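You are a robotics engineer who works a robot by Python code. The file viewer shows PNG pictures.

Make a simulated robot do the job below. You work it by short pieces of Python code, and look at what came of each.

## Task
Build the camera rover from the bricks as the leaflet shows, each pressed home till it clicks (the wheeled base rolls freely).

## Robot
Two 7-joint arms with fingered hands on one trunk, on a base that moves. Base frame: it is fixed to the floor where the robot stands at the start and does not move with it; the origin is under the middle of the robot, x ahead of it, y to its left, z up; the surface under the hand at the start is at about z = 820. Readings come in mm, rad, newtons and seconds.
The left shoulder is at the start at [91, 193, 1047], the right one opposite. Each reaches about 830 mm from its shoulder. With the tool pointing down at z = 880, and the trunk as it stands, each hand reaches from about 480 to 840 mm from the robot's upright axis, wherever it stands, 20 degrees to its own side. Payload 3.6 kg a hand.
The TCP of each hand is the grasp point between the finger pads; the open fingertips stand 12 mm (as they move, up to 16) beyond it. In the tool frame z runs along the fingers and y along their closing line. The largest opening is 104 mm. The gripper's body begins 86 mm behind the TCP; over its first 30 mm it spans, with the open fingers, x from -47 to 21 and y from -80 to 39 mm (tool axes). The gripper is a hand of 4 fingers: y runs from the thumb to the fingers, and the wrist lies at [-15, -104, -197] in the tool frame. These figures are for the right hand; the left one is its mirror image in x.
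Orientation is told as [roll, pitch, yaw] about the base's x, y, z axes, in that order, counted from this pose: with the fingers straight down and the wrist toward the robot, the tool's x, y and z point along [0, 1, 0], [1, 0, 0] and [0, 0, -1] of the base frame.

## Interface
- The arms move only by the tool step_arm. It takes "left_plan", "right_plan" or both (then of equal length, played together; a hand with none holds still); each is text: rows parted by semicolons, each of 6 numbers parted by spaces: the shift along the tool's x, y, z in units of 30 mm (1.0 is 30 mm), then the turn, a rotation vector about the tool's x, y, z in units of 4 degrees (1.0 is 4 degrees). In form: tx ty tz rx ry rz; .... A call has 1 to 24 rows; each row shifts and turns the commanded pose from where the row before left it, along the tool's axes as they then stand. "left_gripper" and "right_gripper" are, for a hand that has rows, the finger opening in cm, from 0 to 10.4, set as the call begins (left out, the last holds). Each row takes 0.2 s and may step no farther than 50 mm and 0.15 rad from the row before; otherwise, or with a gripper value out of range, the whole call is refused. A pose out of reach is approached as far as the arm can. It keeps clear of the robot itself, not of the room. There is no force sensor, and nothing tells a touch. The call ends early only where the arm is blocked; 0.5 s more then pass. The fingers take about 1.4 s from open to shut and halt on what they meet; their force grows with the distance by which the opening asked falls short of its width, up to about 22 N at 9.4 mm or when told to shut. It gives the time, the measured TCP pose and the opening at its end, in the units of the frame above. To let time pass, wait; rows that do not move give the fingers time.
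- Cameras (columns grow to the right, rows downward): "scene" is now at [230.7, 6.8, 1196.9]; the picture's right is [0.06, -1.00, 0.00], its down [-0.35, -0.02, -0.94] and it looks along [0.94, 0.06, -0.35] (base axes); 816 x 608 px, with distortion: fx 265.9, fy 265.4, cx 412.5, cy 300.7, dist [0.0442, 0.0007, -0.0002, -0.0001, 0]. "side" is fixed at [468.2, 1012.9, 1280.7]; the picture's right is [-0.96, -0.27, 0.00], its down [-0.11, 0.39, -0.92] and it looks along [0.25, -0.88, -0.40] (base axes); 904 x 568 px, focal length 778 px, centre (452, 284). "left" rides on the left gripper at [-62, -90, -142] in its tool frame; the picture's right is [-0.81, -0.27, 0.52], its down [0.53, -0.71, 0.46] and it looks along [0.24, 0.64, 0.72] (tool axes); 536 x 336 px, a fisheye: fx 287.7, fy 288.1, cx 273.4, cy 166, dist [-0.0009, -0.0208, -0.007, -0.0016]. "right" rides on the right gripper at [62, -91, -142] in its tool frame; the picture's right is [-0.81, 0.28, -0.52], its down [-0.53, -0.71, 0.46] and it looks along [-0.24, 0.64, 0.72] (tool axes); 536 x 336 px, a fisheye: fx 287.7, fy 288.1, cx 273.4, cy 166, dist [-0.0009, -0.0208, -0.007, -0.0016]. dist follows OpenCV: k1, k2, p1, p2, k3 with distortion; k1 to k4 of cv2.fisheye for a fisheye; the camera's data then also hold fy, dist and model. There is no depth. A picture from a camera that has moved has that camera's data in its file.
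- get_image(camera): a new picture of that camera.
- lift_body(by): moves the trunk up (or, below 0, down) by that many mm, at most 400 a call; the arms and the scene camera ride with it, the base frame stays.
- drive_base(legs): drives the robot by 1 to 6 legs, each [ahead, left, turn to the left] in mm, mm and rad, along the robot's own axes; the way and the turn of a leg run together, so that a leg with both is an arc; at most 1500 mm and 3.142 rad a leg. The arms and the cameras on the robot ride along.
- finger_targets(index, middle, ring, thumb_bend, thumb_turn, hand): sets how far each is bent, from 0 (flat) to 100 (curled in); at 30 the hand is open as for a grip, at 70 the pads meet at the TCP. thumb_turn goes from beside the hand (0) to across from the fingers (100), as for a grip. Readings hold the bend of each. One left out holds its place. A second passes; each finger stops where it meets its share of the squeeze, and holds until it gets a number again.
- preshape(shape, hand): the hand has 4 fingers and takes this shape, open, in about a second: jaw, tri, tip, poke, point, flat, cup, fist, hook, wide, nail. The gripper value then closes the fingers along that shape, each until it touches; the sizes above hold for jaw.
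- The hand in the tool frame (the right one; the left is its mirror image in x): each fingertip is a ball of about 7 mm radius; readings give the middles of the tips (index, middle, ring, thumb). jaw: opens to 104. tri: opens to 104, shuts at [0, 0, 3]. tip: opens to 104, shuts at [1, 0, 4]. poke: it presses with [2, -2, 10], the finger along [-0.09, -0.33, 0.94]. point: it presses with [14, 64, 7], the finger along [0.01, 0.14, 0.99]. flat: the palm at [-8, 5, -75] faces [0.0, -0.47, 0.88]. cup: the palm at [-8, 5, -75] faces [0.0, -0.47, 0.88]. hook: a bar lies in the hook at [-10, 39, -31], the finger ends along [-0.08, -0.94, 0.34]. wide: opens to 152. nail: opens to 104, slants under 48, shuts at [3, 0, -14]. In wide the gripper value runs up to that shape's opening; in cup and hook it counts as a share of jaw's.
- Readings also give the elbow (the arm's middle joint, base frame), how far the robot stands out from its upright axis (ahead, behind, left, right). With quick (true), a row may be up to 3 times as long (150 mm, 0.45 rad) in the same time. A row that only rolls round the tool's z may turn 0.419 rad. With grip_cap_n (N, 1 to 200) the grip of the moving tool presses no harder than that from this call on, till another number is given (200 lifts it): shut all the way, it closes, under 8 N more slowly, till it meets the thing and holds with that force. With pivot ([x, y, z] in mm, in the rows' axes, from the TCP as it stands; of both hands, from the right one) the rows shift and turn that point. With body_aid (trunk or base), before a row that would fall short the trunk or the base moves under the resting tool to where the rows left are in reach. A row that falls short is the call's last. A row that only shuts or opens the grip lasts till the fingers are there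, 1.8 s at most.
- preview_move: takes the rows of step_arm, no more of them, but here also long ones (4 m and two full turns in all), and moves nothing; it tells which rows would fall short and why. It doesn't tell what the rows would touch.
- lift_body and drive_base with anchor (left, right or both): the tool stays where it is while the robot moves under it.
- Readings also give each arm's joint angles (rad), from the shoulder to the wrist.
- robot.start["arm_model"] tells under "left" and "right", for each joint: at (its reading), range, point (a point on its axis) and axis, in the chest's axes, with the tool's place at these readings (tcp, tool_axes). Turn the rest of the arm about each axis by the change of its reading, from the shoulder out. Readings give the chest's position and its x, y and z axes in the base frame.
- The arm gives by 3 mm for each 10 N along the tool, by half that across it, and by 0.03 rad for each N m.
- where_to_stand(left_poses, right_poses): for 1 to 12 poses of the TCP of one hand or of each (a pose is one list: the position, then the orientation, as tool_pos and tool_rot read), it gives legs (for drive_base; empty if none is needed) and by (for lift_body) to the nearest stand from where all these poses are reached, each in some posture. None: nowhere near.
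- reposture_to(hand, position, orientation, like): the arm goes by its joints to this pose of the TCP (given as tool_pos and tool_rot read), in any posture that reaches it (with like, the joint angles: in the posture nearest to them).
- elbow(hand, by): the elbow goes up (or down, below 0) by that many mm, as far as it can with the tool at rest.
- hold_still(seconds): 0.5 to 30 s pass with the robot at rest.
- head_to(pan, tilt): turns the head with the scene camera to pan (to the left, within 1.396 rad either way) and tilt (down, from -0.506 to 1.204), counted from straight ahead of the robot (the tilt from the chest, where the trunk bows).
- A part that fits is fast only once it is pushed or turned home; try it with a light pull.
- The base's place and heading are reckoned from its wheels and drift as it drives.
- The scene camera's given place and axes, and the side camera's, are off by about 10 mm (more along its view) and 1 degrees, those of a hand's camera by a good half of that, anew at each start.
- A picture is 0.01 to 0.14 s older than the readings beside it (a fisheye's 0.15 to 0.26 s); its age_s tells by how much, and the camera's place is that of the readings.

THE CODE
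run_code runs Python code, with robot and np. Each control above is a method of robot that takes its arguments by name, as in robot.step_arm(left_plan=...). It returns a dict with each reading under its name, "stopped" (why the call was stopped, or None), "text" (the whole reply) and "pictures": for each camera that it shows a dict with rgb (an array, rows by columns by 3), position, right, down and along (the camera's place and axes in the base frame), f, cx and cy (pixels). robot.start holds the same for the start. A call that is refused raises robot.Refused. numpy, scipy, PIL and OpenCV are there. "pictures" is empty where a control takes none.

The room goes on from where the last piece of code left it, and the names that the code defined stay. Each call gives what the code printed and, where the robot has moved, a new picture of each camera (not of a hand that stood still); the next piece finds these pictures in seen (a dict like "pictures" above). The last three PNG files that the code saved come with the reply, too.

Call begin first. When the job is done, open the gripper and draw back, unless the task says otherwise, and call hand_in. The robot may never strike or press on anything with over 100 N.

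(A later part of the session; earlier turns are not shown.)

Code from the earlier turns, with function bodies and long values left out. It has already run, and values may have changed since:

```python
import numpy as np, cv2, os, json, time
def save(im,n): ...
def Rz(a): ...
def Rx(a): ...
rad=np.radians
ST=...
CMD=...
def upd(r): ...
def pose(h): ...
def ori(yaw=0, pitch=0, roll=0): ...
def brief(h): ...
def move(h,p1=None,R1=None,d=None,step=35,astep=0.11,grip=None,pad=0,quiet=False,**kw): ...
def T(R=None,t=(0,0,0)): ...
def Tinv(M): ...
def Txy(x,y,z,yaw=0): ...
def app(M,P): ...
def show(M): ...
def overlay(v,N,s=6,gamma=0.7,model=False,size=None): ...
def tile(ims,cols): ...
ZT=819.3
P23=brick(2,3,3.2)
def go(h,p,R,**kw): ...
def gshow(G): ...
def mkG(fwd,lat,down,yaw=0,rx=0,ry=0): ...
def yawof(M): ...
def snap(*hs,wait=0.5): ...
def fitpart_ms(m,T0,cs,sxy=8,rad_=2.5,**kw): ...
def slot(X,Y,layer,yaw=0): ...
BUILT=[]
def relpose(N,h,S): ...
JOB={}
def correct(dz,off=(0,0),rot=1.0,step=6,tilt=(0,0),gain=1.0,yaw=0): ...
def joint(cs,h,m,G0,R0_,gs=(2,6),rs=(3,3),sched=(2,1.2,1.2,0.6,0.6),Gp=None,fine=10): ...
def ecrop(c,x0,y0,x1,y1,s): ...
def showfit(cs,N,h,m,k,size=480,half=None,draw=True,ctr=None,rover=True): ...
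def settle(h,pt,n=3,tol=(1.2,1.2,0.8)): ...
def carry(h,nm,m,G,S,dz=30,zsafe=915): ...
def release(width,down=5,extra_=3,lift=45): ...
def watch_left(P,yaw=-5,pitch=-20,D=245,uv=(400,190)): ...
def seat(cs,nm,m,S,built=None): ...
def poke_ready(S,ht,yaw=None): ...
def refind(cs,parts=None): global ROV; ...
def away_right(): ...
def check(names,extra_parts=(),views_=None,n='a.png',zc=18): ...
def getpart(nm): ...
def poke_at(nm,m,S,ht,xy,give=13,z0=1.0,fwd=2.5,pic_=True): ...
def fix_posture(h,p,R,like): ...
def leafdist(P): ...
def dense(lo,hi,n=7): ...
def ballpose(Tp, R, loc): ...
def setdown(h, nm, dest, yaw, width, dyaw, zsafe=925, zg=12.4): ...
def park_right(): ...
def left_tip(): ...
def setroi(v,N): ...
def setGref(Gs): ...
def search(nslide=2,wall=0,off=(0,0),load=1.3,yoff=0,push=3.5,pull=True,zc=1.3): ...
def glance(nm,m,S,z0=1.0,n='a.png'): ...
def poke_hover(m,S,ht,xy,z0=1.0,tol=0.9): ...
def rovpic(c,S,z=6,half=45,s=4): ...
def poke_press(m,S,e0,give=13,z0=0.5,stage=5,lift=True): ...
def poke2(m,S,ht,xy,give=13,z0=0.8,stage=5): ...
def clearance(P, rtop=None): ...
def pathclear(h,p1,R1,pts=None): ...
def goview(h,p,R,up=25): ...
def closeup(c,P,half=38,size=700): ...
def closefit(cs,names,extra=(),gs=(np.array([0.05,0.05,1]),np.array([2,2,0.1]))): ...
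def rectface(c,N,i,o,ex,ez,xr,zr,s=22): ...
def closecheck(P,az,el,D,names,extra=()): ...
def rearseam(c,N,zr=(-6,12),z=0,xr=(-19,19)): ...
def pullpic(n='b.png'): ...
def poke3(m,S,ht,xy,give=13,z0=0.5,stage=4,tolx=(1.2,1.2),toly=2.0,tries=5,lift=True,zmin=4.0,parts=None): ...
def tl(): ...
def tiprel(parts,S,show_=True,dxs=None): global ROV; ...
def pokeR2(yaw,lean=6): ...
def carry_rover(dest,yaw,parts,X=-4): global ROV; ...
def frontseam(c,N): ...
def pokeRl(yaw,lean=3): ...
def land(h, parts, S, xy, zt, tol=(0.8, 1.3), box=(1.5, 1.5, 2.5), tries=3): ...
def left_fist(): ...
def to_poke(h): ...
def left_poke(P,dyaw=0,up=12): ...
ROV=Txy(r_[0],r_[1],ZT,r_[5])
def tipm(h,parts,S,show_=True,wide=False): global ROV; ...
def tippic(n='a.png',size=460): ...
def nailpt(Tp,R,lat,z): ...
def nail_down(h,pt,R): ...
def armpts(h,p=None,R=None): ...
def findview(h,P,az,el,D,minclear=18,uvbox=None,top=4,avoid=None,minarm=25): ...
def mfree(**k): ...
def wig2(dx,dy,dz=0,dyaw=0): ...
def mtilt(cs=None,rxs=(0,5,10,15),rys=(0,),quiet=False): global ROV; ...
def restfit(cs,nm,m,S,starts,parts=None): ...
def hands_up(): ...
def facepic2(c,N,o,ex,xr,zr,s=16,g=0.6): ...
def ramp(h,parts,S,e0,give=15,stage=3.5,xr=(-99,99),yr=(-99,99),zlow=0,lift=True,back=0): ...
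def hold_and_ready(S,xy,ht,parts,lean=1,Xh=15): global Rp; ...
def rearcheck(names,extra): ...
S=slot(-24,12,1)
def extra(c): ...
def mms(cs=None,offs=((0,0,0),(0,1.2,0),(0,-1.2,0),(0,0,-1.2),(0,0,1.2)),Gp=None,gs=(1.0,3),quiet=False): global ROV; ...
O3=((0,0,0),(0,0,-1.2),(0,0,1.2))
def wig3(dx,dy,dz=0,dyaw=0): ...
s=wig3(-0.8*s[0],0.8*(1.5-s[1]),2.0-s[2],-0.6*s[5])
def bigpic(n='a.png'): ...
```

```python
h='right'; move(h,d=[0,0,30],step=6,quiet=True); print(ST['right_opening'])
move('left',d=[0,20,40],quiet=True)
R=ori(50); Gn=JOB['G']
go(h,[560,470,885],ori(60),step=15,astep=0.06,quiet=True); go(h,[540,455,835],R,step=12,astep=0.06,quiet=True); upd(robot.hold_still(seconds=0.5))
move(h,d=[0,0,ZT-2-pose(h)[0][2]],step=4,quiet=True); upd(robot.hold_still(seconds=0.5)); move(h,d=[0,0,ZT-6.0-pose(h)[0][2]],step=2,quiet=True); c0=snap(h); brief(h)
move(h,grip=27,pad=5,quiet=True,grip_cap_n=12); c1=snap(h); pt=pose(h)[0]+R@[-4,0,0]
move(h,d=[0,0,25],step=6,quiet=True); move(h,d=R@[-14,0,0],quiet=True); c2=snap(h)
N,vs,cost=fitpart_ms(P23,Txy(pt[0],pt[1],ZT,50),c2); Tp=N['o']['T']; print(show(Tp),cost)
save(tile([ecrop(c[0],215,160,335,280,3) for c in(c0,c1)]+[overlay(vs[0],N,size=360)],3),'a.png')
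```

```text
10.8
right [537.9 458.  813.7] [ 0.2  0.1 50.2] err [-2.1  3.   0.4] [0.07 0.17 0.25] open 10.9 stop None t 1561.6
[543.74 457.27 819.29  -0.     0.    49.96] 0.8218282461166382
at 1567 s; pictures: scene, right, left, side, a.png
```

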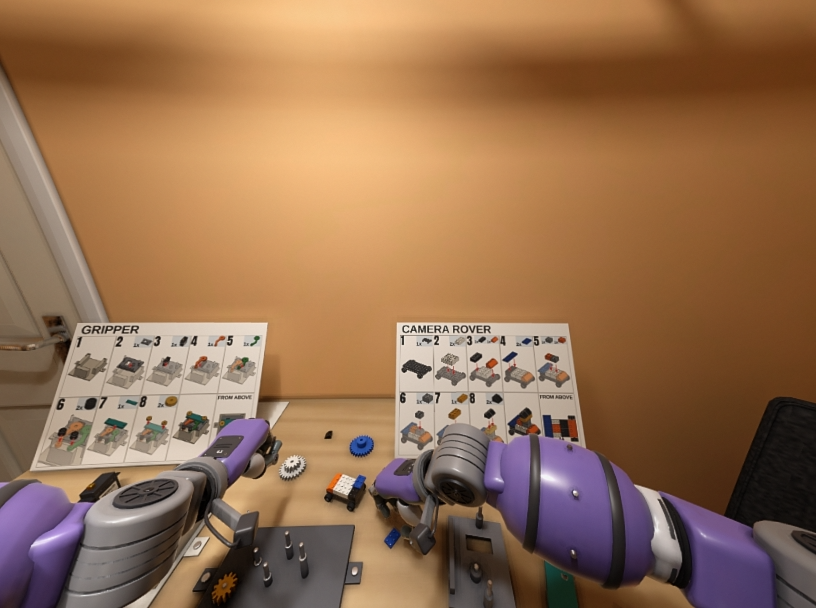

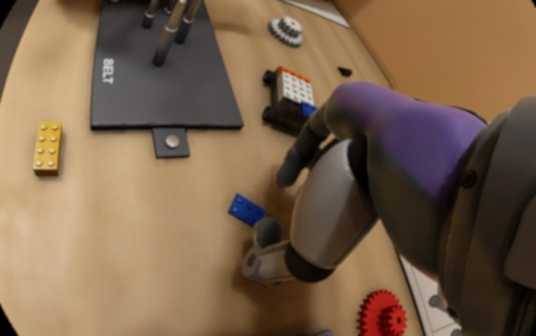

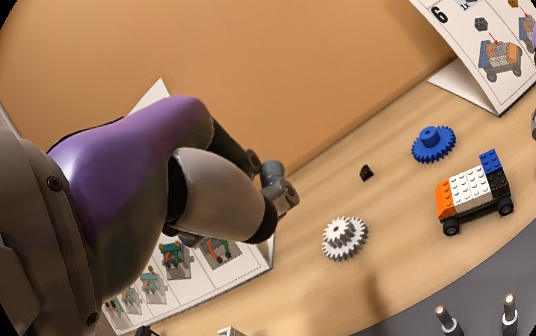

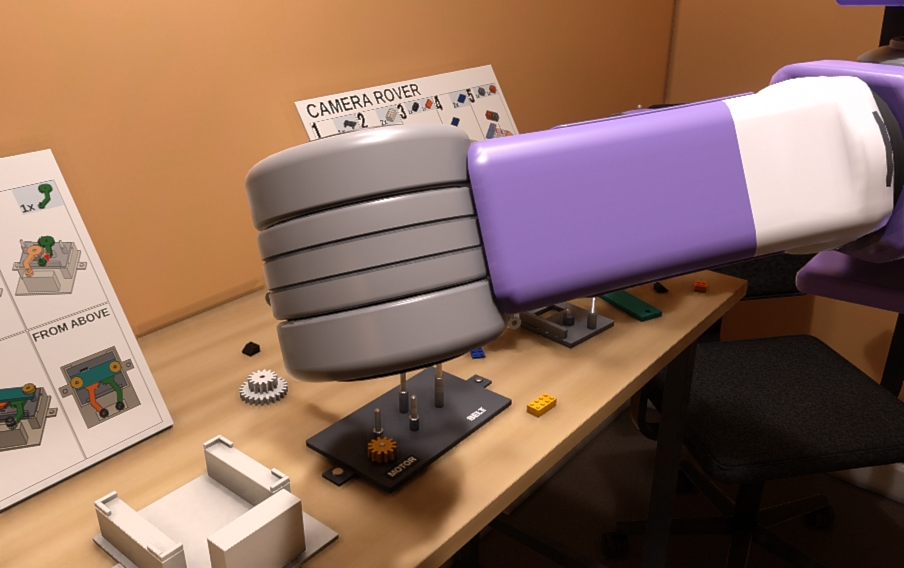

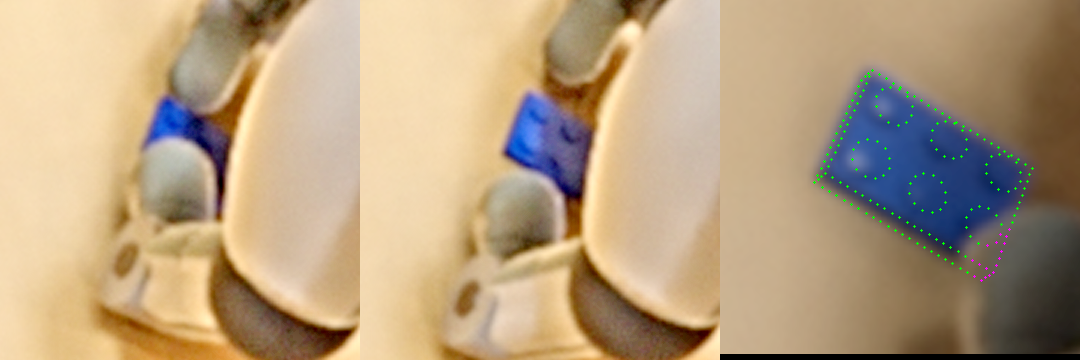

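```python
import inspect, types
import inspect as _insp, linecache, re
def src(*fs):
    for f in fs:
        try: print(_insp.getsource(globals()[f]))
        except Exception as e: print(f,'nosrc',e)
print(closefit.__code__.co_filename, ori.__code__.co_filename)
keys=[k_ for k_ in linecache.cache if k_.startswith('<')]
print(len(keys),keys[:3],keys[-3:])
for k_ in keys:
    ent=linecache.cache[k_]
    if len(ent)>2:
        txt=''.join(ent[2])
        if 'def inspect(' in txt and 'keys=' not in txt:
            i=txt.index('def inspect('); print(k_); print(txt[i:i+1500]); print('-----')
```

```text
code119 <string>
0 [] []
at 1567 s; pictures: none, as the robot has not moved
```

```python
keys=[k_ for k_ in linecache.cache if k_.startswith('code')]
txt=''.join(linecache.cache['code63'][2]); i_=txt.index('def inspect('); j_=txt.index('N,vs=inspect(IN')
exec(txt[i_:j_],globals()); print(inspect)
allc={k_:''.join(linecache.cache[k_][2]) for k_ in keys if len(linecache.cache[k_])>2}
for nm_ in ('re','types','keys','src','txt','ent'):
    print(nm_,[k_ for k_,t_ in allc.items() if re.search(r'(^|\n)(def %s\(|%s=)'%(nm_,nm_),t_)][:6])
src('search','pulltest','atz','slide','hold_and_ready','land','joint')
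for k_ in ('code175','code174','code173'): print('#####',k_); print(allc[k_][:1800])
```

```text
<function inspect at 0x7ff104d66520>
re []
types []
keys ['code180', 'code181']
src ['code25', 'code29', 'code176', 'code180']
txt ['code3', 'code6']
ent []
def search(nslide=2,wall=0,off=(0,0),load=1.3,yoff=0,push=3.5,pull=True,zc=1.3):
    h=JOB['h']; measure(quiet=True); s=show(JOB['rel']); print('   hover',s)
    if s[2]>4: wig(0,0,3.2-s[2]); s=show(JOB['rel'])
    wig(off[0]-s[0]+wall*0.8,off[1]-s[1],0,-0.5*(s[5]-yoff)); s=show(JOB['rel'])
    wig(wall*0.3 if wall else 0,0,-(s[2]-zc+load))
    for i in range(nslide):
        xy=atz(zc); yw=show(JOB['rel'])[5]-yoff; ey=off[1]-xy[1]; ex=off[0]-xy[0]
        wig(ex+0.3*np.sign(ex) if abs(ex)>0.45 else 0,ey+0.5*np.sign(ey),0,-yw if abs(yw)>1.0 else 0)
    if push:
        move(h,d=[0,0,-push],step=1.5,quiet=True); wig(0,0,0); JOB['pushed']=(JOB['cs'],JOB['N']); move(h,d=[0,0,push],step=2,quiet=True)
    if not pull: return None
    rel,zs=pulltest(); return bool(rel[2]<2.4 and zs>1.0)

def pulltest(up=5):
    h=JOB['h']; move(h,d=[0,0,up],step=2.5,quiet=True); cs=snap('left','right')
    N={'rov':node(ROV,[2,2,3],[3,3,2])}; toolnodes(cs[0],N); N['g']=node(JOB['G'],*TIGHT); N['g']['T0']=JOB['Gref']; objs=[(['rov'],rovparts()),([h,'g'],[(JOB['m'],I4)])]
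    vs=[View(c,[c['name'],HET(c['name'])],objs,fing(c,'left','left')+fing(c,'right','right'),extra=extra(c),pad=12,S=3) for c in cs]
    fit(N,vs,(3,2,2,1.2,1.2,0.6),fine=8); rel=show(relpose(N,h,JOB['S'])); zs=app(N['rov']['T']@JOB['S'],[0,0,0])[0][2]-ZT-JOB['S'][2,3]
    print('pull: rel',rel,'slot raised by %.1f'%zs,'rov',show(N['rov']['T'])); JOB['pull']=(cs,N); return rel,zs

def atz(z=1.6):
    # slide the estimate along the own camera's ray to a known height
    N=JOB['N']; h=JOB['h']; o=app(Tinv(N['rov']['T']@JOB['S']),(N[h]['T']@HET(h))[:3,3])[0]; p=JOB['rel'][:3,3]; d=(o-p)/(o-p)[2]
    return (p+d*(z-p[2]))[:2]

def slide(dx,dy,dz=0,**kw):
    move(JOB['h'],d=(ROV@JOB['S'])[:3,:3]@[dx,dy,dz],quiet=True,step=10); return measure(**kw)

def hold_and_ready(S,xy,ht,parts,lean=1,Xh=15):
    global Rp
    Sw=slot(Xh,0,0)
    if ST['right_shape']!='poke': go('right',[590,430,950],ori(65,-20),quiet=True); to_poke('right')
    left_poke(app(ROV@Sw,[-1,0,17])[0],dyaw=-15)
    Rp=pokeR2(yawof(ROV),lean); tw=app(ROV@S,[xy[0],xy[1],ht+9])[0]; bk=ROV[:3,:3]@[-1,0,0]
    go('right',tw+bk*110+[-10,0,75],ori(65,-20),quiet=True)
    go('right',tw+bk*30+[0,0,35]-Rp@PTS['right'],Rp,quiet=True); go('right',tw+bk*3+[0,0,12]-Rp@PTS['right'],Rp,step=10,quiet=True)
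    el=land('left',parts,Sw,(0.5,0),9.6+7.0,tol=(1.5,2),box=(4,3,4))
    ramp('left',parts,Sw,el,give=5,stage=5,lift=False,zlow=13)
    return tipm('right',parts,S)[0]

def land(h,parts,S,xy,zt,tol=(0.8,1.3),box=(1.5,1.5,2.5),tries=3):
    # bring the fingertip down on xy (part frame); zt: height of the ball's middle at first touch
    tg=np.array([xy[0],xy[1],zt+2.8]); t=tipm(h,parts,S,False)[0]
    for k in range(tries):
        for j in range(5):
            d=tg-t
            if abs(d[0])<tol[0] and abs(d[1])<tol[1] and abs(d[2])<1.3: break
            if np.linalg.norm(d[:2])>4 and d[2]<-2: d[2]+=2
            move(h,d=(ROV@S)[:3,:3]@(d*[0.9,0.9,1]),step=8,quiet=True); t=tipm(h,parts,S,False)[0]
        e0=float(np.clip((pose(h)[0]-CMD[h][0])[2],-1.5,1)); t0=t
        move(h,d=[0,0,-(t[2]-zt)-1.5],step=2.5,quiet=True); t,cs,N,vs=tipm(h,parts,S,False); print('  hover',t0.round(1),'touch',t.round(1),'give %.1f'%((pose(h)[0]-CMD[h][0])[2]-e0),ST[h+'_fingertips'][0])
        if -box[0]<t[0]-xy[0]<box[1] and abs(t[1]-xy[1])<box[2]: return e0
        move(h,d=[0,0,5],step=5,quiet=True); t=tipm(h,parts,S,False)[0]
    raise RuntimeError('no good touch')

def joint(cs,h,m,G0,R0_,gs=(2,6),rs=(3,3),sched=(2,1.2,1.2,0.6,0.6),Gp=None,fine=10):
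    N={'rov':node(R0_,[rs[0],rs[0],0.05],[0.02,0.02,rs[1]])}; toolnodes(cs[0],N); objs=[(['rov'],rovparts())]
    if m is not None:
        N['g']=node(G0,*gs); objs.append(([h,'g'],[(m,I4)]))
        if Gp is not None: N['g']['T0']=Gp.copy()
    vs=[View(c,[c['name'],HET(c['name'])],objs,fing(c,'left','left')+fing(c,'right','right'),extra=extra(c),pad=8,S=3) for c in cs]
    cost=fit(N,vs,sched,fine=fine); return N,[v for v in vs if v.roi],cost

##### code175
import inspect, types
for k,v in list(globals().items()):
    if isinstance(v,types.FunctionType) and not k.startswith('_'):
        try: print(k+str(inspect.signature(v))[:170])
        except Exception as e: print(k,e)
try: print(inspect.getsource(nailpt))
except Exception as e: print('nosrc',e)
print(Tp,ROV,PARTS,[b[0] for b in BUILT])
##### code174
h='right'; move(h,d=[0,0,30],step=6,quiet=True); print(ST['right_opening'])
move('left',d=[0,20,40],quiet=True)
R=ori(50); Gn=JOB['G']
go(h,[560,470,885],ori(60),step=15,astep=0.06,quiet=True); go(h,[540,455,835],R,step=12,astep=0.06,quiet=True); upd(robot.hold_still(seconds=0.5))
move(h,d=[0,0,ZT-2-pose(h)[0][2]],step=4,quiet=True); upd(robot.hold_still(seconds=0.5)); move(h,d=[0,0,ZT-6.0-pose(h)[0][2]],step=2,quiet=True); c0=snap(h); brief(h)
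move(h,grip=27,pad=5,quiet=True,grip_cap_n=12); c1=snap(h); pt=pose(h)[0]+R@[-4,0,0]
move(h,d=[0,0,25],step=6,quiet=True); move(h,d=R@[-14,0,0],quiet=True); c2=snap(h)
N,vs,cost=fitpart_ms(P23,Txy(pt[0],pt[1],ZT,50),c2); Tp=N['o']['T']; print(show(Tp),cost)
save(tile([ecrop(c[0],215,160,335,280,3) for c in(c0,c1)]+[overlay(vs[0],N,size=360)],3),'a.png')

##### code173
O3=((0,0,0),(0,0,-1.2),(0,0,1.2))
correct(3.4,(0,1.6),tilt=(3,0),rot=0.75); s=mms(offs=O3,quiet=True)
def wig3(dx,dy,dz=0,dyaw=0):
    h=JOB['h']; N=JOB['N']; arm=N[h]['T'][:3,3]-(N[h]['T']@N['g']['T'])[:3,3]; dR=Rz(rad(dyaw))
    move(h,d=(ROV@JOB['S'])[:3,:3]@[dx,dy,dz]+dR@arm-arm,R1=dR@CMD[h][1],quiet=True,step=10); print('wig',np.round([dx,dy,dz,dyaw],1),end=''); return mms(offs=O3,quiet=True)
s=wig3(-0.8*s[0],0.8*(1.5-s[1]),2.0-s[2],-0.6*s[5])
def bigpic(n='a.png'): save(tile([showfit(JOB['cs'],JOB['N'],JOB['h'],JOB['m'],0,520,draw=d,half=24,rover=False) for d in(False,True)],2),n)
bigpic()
at 1567 s; pictures: none, as the robot has not moved
```

```python
for k_ in ('code3','code6'):
    t_=allc[k_]; m_=re.search(r'(^|\n)(def txt\(|txt=)',t_); print(k_, t_[m_.start():m_.start()+400]); print('---')
for k_,t_ in allc.items():
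    if 'def move(' in t_ and int(k_[4:])<175: last=k_
t_=allc[last]; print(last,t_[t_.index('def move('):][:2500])
import dis
for k_,v_ in list(globals().items()):
    if isinstance(v_,types.FunctionType):
        def gl(c):
            s_={i.argval for i in dis.get_instructions(c) if i.opname=='LOAD_GLOBAL'}
            for cc in c.co_consts:
                if isinstance(cc,types.CodeType): s_|=gl(cc)
            return s_
        u_=gl(v_.__code__)&{'src','txt','keys','ent','re','types','allc','k','v','e','i','last','gl','dis'}
        if u_: print(k_,u_)
```

```text
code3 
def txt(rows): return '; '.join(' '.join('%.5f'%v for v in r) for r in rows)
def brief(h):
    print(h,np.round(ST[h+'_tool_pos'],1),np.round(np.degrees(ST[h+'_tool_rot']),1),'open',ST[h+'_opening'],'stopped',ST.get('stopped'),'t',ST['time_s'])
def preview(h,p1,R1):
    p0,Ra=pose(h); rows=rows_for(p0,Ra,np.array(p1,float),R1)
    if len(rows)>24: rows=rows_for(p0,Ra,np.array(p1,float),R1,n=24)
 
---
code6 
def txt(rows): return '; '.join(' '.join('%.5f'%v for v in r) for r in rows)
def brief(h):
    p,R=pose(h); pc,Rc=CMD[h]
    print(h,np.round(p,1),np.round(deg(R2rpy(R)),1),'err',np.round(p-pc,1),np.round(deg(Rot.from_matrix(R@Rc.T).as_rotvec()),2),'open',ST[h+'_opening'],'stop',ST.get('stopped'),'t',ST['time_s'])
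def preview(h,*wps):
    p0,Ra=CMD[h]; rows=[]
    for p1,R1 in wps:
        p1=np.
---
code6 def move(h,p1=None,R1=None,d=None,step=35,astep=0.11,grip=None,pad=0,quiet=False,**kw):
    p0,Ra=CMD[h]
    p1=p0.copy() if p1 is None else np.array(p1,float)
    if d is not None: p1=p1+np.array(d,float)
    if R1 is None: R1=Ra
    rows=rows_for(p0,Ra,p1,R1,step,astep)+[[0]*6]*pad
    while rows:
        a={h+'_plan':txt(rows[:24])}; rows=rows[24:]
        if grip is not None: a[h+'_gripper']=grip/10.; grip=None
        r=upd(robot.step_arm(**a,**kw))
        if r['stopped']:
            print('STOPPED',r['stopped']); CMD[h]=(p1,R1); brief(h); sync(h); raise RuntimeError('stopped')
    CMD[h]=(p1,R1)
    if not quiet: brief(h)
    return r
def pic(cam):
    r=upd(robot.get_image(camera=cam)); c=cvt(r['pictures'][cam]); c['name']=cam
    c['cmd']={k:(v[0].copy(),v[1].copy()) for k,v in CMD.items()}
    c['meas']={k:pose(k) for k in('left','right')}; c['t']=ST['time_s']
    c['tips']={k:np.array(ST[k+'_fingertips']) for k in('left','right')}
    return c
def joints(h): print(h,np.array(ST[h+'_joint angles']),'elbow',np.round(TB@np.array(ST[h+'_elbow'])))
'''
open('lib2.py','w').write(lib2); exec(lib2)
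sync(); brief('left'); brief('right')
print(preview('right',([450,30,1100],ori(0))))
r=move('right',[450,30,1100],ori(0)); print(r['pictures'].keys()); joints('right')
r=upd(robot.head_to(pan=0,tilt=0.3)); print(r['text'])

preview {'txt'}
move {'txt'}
at 1567 s; pictures: none, as the robot has not moved
```

```python
def txt(rows): return '; '.join(' '.join('%.5f'%v for v in r) for r in rows)
h='right'; brief('right'); brief('left')
c2=snap(h); N,vs,cost=fitpart_ms(P23,Tp,c2); Tp=N['o']['T'].copy(); print(show(Tp),cost)
R=ori(yawof(Tp)); pt=nailpt(Tp,R,-8.7,ZT-5.8)
e=pose(h)[0]-CMD[h][0]; move(h,np.r_[(pt-e)[:2],CMD[h][0][2]],R,quiet=True)
move(h,pt+[0,0,5]-e,R,step=6,pad=1,quiet=True); settle(h,pt+[0,0,5],tol=(0.9,0.9,1.5))
move(h,d=[0,0,-5],step=2,quiet=True); settle(h,pt,tol=(1,1,0.5)); print('at',(pose(h)[0]-pt).round(1),ST['right_fingertips'],ST['right_opening']); c0=snap(h,wait=0)
save(tile([overlay(vs[0],N,size=420),ecrop(c0[0],205,150,345,290,3)],2),'a.png')
```

```text
right [547.8 449.5 837.4] [ 0.2  0.1 50.2] err [-2.9  3.5 -0.9] [0.07 0.17 0.25] open 27.7 stop None t 1567.0
left [588.6 678.9 929. ] [  4.2 -28.1   2. ] err [-5.  -4.2 -4.3] [ 0.16 -0.07  0.09] open 0.0 stop None t 1567.0
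[543.84 457.26 819.29  -0.     0.    49.95] 0.8305456638336182
at [ 0.5  0.9 -0.4] [[2.2, 20.7, -13.7], [-9.1, -4.2, -47.4], [-24.7, -6.3, -55.6], [2.3, -21.8, -14.6]] 26.8
at 1573 s; pictures: scene, right, side, a.png
```

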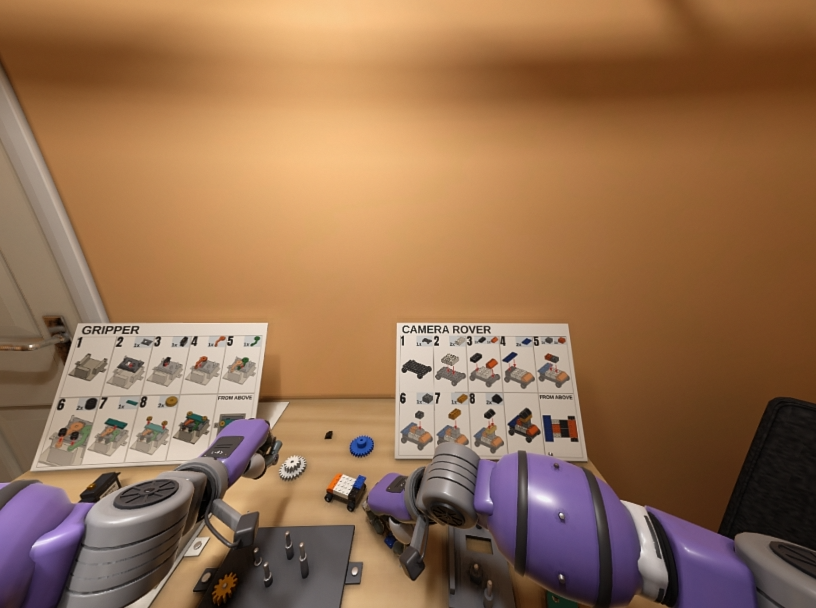

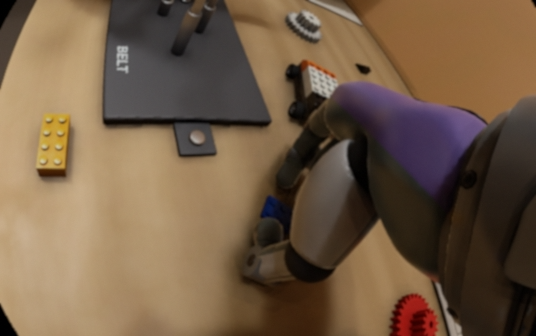

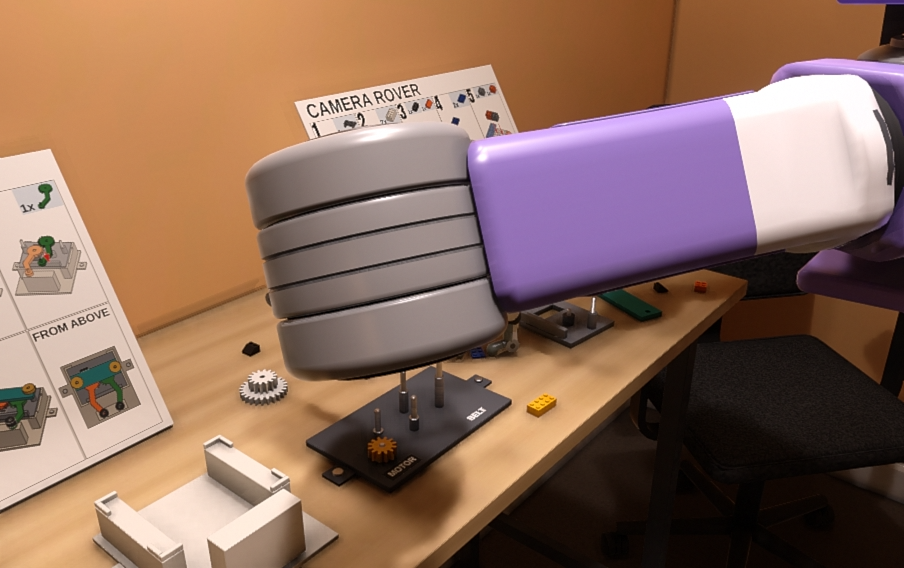

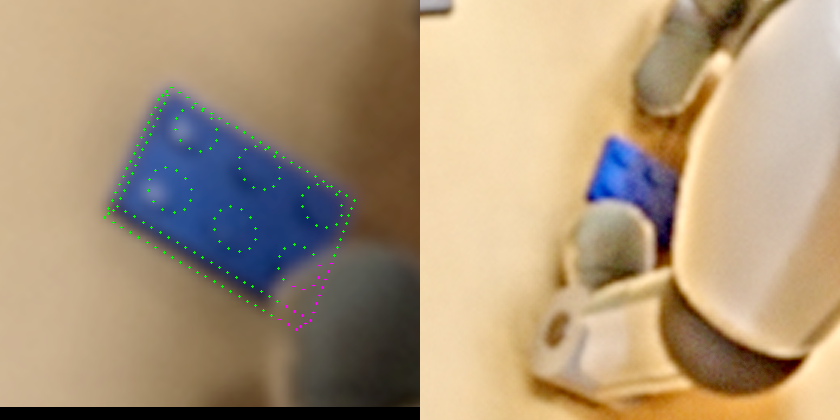

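```python
move(h,grip=0,pad=6,grip_cap_n=5,quiet=True); c1=snap(h); print(ST['right_opening'],ST['right_fingertips'])
move(h,d=[0,0,24],step=8,pad=1); c2=snap(h); print(ST['right_opening'],ST['right_fingertips'])
save(tile([ecrop(c[0],215,160,335,280,3) for c in(c0,c1,c2)],3),'b.png')
```

```text
10.9 [[3.2, 12.0, -13.5], [-9.0, -2.6, -57.2], [-24.5, -5.4, -64.0], [3.3, -14.7, -15.3]]
right [538.8 461.4 835.3] [ 0.2  0.2 50.3] err [-3.8  3.6 -3.3] [-0.02  0.24  0.35] open 10.8 stop None t 1576.4
10.8 [[3.5, 11.7, -13.1], [-9.0, -2.6, -57.2], [-24.5, -5.4, -64.0], [3.3, -14.7, -15.3]]
at 1577 s; pictures: scene, right, side, b.png
```

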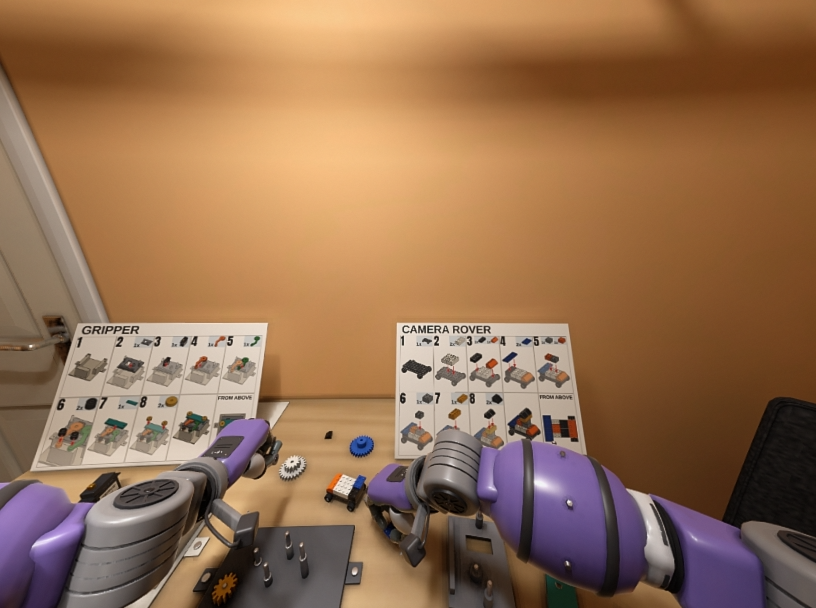

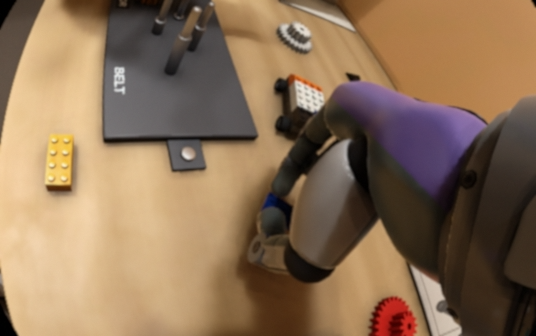

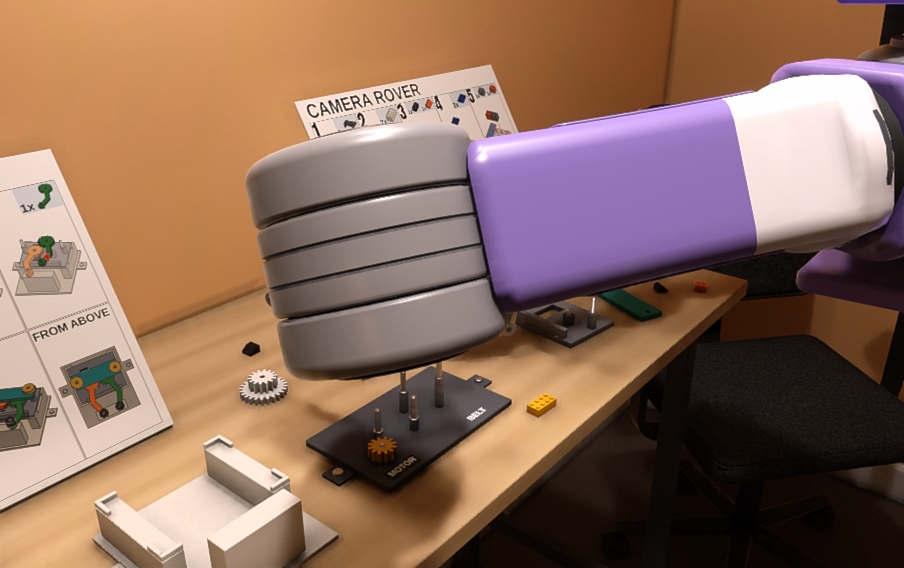

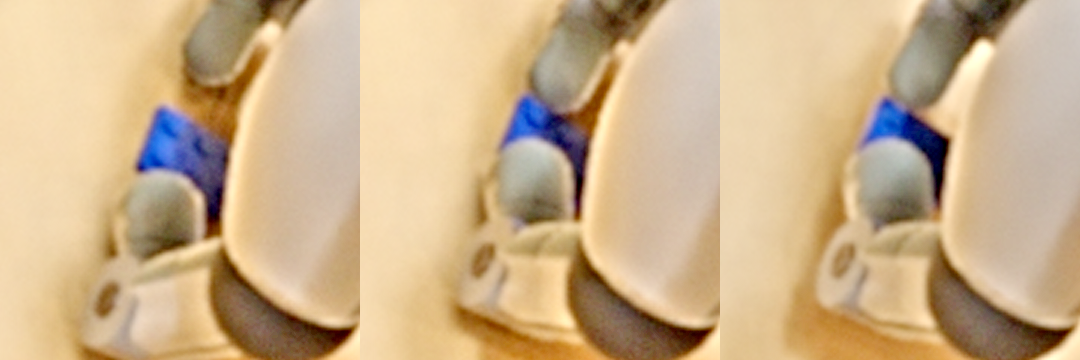

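```python
S=slot(-24,12,1); G=mkG(0.3,-6.5,-4,0)
carry('right','blue1',P23,G,S,dz=28); print(ST['right_opening'])
Tt=ROV@S@Tinv(G); av=np.vstack([armpts('right'),armpts('right',Tt[:3,3],Tt[:3,:3])]); P=app(ROV@S,[0,0,0])[0]
for az,el,D in[(-18,40,200),(-25,40,190),(-30,40,190),(-25,36,205),(-25,42,210)]:
    r=findview('left',P,az,el,D,avoid=av); print(az,el,D,r[0][2] if r else None)
    if r: break
p,R_,info=r[0]; goview('left',p,R_)
print(mtilt(rxs=(-10,0,10,20)),gshow(JOB['G'])); bigpic()
```

```text
right [ 1.676  0.211 -1.363  1.312  1.307 -0.955 -0.204] elbow [ 397.  199. 1069.]
10.7
-18 40 200 {'clear': 24, 'hand': 40, 'ypr': (2, -28, 4), 'uv': [468.0, 164.0], 'mg': 0.38, 'arm': 90, 'p': [593.0, 661.0, 893.0]}
    -10 0 [ 1.7   1.95 27.15 -3.2   0.02  1.34] 1.075
    0 0 [ 2.58  0.4  26.41 -2.28  2.49 -3.5 ] 1.064
    10 0 [ 2.58  0.26 26.47 -1.25  2.41 -3.42] 1.063
    20 0 [ 2.72  1.16 28.22  7.58  3.53 -3.49] 1.052
[ 2.72  1.16 28.22  7.58  3.53 -3.49] [ 1.29 -9.34  4.89  7.66  3.6  -3.44]
at 1583 s; pictures: scene, right, left, side, a.png
```

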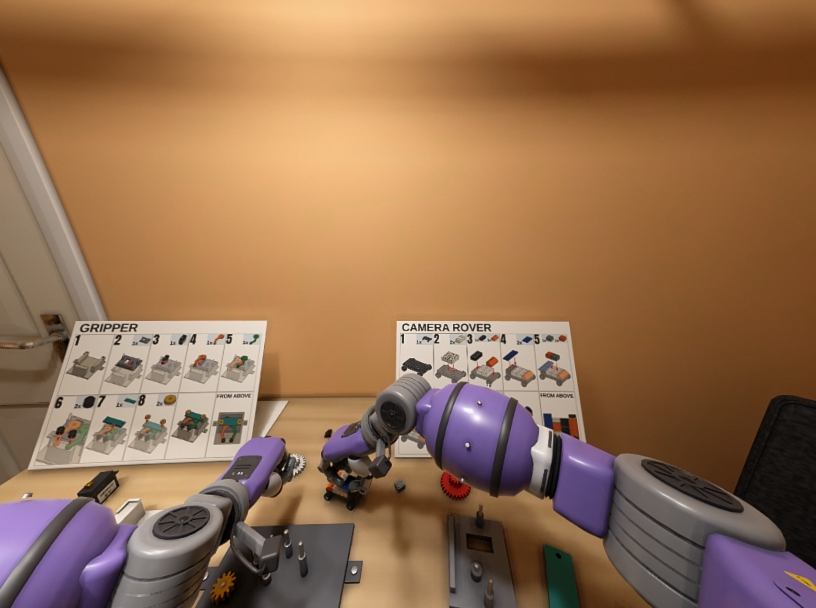

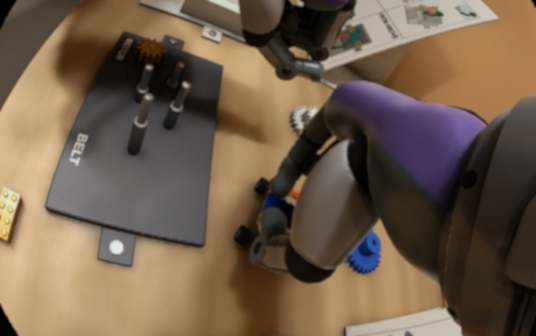

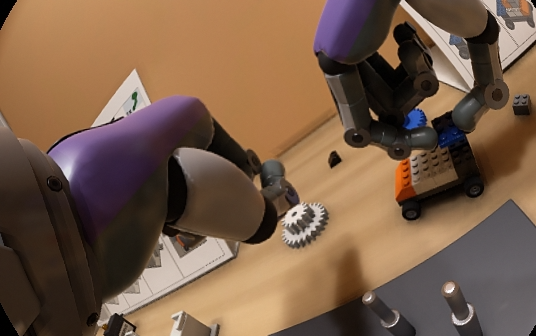

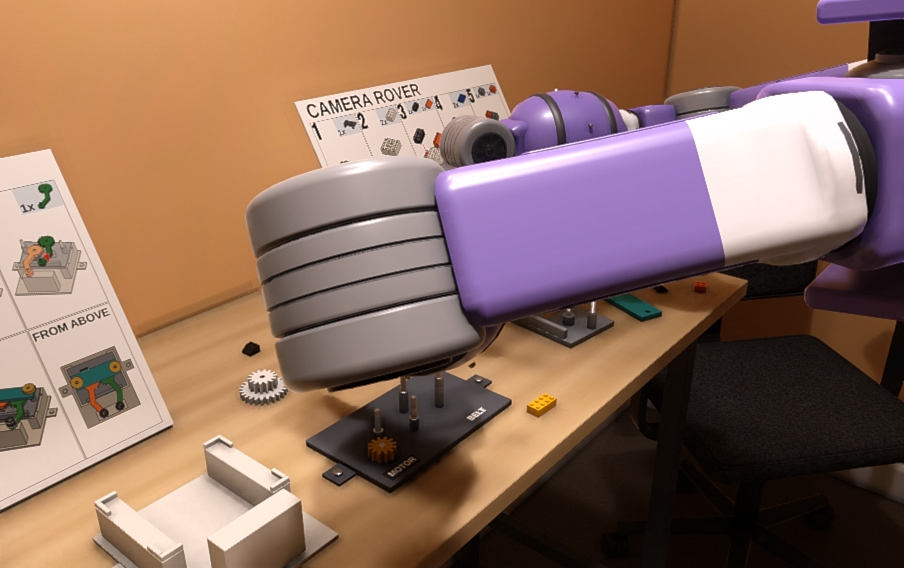

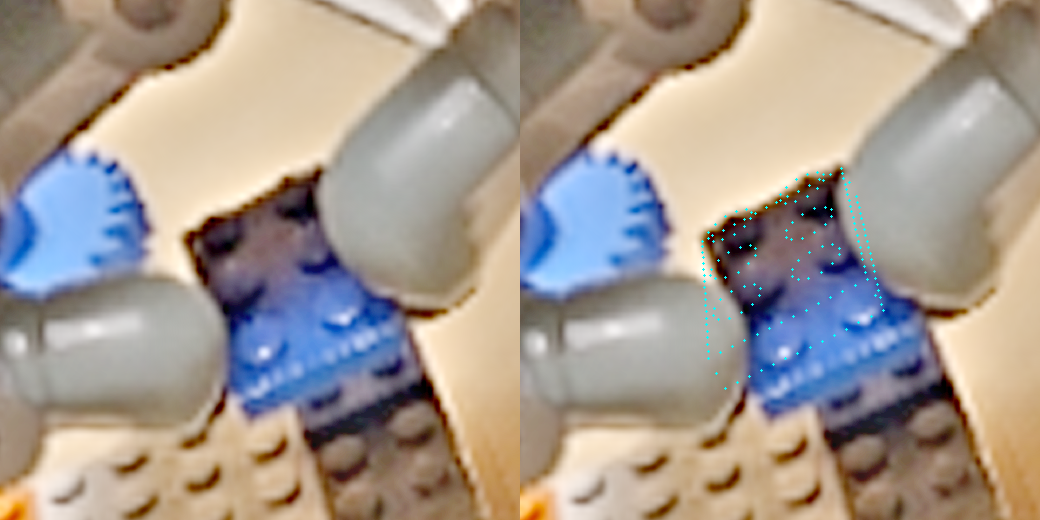

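```python
cs=JOB['cs']; res=[]
import time; t0=time.time()
for rx in(-8,-16,-24):
    for yw in(4,12):
        for lat,dn in((-6.5,-4),(-4,-3)):
            G0=mkG(0.3,lat,dn,yw,rx,0); N,vs,cost=joint(cs,'right',P23,G0,ROV,(2.5,10),(2,2),sched=(2,1.5,1.0,1.0,0.6)); res.append((vs[0].cost,N,vs))
            print(rx,yw,lat,show(relpose(N,'right',S)),gshow(N['g']['T']),[round(v.cost,3) for v in vs])
_,N,vs=min(res,key=lambda a:a[0]); JOB['G']=N['g']['T'].copy(); JOB.update(N=N,vs=vs,rel=relpose(N,'right',S)); ROV=N['rov']['T'].copy(); bigpic(); print(time.time()-t0)
```

```text
-8 4 -6.5 [ 2.09  0.05 26.07 -3.1   0.88  0.14] [  0.64 -10.41   2.88  -3.03   0.96   0.15] [1.425, 0.717]
-8 4 -4 [  1.41   3.75  26.53 -15.68  -0.25   1.22] [  0.08  -6.77   3.08 -15.61  -0.17   1.23] [1.471, 0.691]
-8 12 -6.5 [ 1.8   1.25 26.74 -3.28  0.41  1.3 ] [ 0.4  -9.23  3.41 -3.21  0.48  1.3 ] [1.424, 0.713]
-8 12 -4 [  2.12   3.39  26.24 -16.44  -2.11   5.21] [  0.74  -7.11   2.82 -16.36  -2.05   5.21] [1.473, 0.702]
-16 4 -6.5 [ 1.56  1.31 26.3  -7.   -0.75  2.4 ] [ 0.15 -9.19  2.92 -6.93 -0.68  2.4 ] [1.41, 0.732]
-16 4 -4 [  1.52   3.67  26.4  -16.09  -0.35   1.28] [  0.19  -6.83   2.95 -16.02  -0.27   1.28] [1.47, 0.683]
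-16 12 -6.5 [ 1.51  1.94 26.69 -6.67 -0.72  2.93] [ 0.14 -8.56  3.22 -6.6  -0.66  2.93] [1.412, 0.727]
-16 12 -4 [  2.13   3.31  26.13 -16.98  -1.96   4.84] [  0.75  -7.19   2.69 -16.9   -1.9    4.83] [1.474, 0.71]
-24 4 -6.5 [  1.65   0.76  24.74 -16.68  -1.43   2.14] [  0.19  -9.71   1.51 -16.61  -1.36   2.14] [1.468, 0.762]
-24 4 -4 [  2.11   3.26  26.11 -17.08  -1.89   4.82] [  0.74  -7.23   2.67 -17.    -1.83   4.8 ] [1.472, 0.713]
-24 12 -6.5 [  2.29   0.47  24.37 -18.68  -2.13   5.11] [  0.79  -9.99   1.18 -18.6   -2.06   5.1 ] [1.474, 0.778]
-24 12 -4 [  2.18   3.15  26.02 -17.26  -2.01   5.19] [  0.8   -7.34   2.57 -17.19  -1.94   5.19] [1.474, 0.716]
69.32828426361084
at 1583 s; pictures: a.png
```

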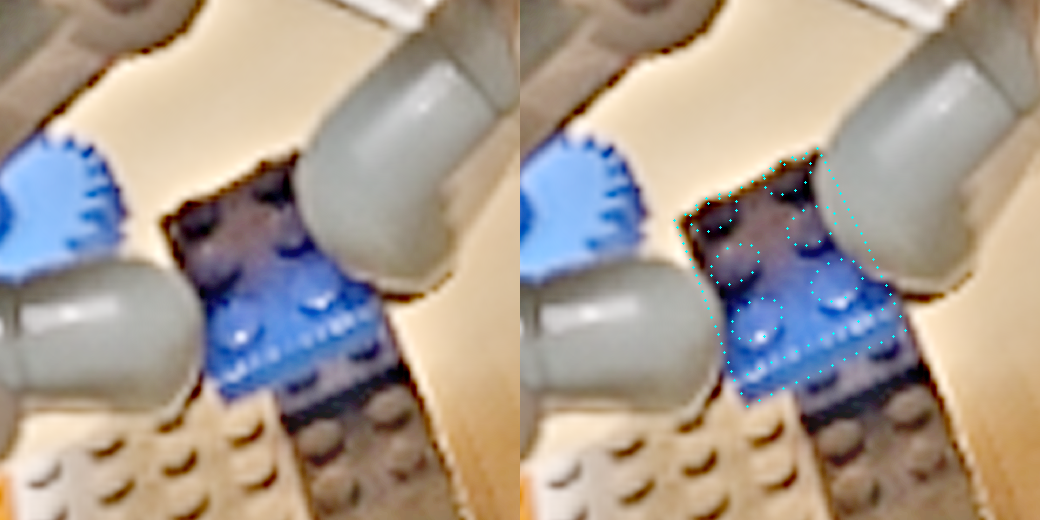

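```python
correct(13,(0,1.5),tilt=(0,0)); s=mms(offs=O3,quiet=True,gs=(1.0,4)); cA=JOB['cs'][0]; bigpic()
av=armpts('right'); P=app(ROV@S,[0,0,10])[0]; cand=[]
for az,el,D in[(-45,30,200),(-55,35,190),(-40,25,220),(5,45,200),(0,35,220),(-20,25,230),(-20,55,190),(-65,40,200)]:
    r=findview('left',P,az,el,D,avoid=av,top=1); print(az,el,D,r[0][2] if r else None)
    if r: cand.append(((az,el,D),r[0]))
```

```text
rel [ 1.78  2.72 11.32 10.18 -0.73  0.02] G [ 0.53 -8.52  2.17  3.23 -1.22  2.27] rov [613.63 552.18  70.05] give -1.7
-45 30 200 {'clear': 34, 'hand': 41, 'ypr': (-38, -28, 28), 'uv': [466.0, 67.0], 'mg': 0.51, 'arm': 94, 'p': [649.0, 676.0, 912.0]}
-55 35 190 {'clear': 27, 'hand': 38, 'ypr': (-38, -34, 4), 'uv': [464.0, 170.0], 'mg': 0.91, 'arm': 86, 'p': [672.0, 624.0, 899.0]}
-40 25 220 {'clear': 36, 'hand': 43, 'ypr': (-38, -40, 22), 'uv': [462.0, 130.0], 'mg': 0.55, 'arm': 89, 'p': [623.0, 664.0, 923.0]}
5 45 200 None
0 35 220 {'clear': 29, 'hand': 36, 'ypr': (-6, -22, 40), 'uv': [459.0, 66.0], 'mg': 0.15, 'arm': 79, 'p': [540.0, 663.0, 951.0]}
-20 25 230 {'clear': 27, 'hand': 34, 'ypr': (-30, -40, 34), 'uv': [465.0, 132.0], 'mg': 0.23, 'arm': 100, 'p': [574.0, 659.0, 947.0]}
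-20 55 190 {'clear': 30, 'hand': 40, 'ypr': (2, -4, 16), 'uv': [467.0, 96.0], 'mg': 0.52, 'arm': 74, 'p': [589.0, 676.0, 896.0]}
-65 40 200 {'clear': 32, 'hand': 46, 'ypr': (-46, -22, 10), 'uv': [466.0, 120.0], 'mg': 0.35, 'arm': 110, 'p': [686.0, 637.0, 896.0]}
at 1585 s; pictures: scene, right, side, a.png
```

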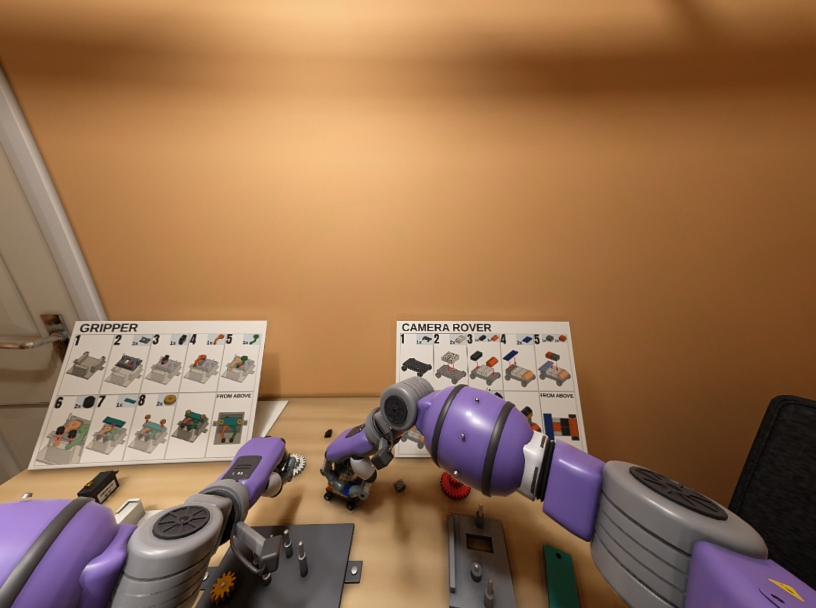

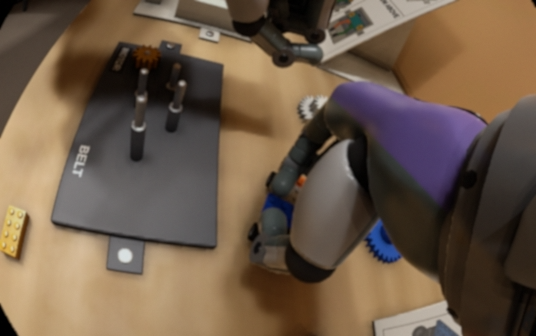

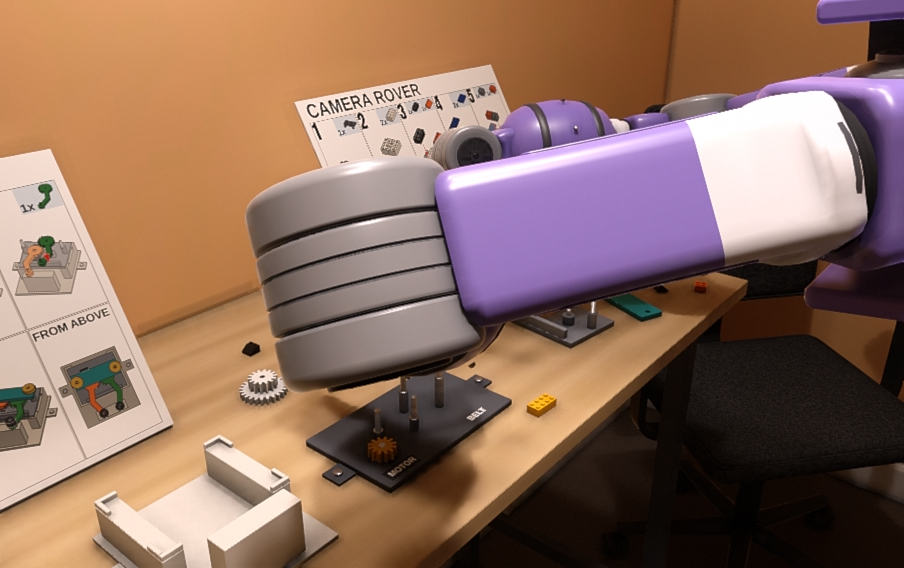

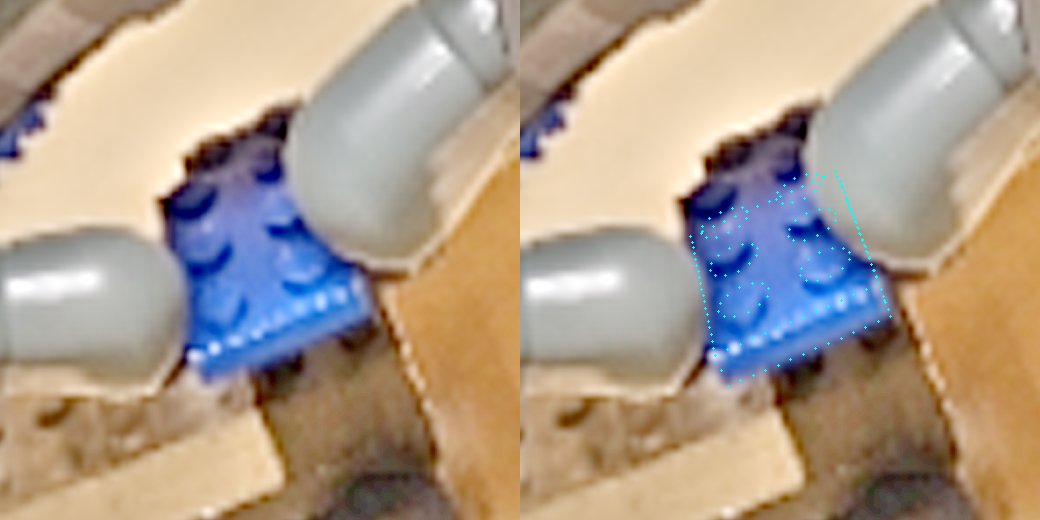

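```python
cv_=[cA]
for key in [(-20,55,190),(-45,30,200),(-55,35,190)]:
    p,R_,info=dict(cand)[key]; cv_.append(goview('left',p,R_))
res=[]
for rx in(-6,2):
    L=T(Rx(rad(rx)),(1.5,1.8,12)); N,vs=inspect(cv_,BUILT+[('blue1',P23,S@L)],['blue1'],ROV,gs=(2.5,np.array([8,5,5]))); res.append((np.mean([v.cost for v in vs]),L@N['blue1']['T'],N,vs)); print(show(res[-1][1]),[round(v.cost,3) for v in vs])
_,Lb,N,vs=min(res,key=lambda a:a[0])
save(tile([overlay(v,N,size=520,gamma=0.6) for v in vs],2),'a.png')
save(tile([closeup(c,app(ROV@S,[0,0,12])[0],26,500) for c in cv_],2),'b.png')
```

```text
blue1 [-0.91  2.93  3.99  5.5   0.92 -4.1 ] sd [0.08 0.12 0.11 0.25 0.47 0.25]
[ 0.59  5.13 15.66 -0.48  0.48 -4.17] [1.406, 1.468, 1.381, 1.372]
blue1 [-1.    3.64  1.07  9.64  1.1  -3.89] sd [0.11 0.14 0.12 0.33 0.54 0.43]
[ 0.5   5.4  13.2  11.64  1.24 -3.85] [1.414, 1.457, 1.39, 1.383]
at 1593 s; pictures: scene, left, side, a.png, b.png
```

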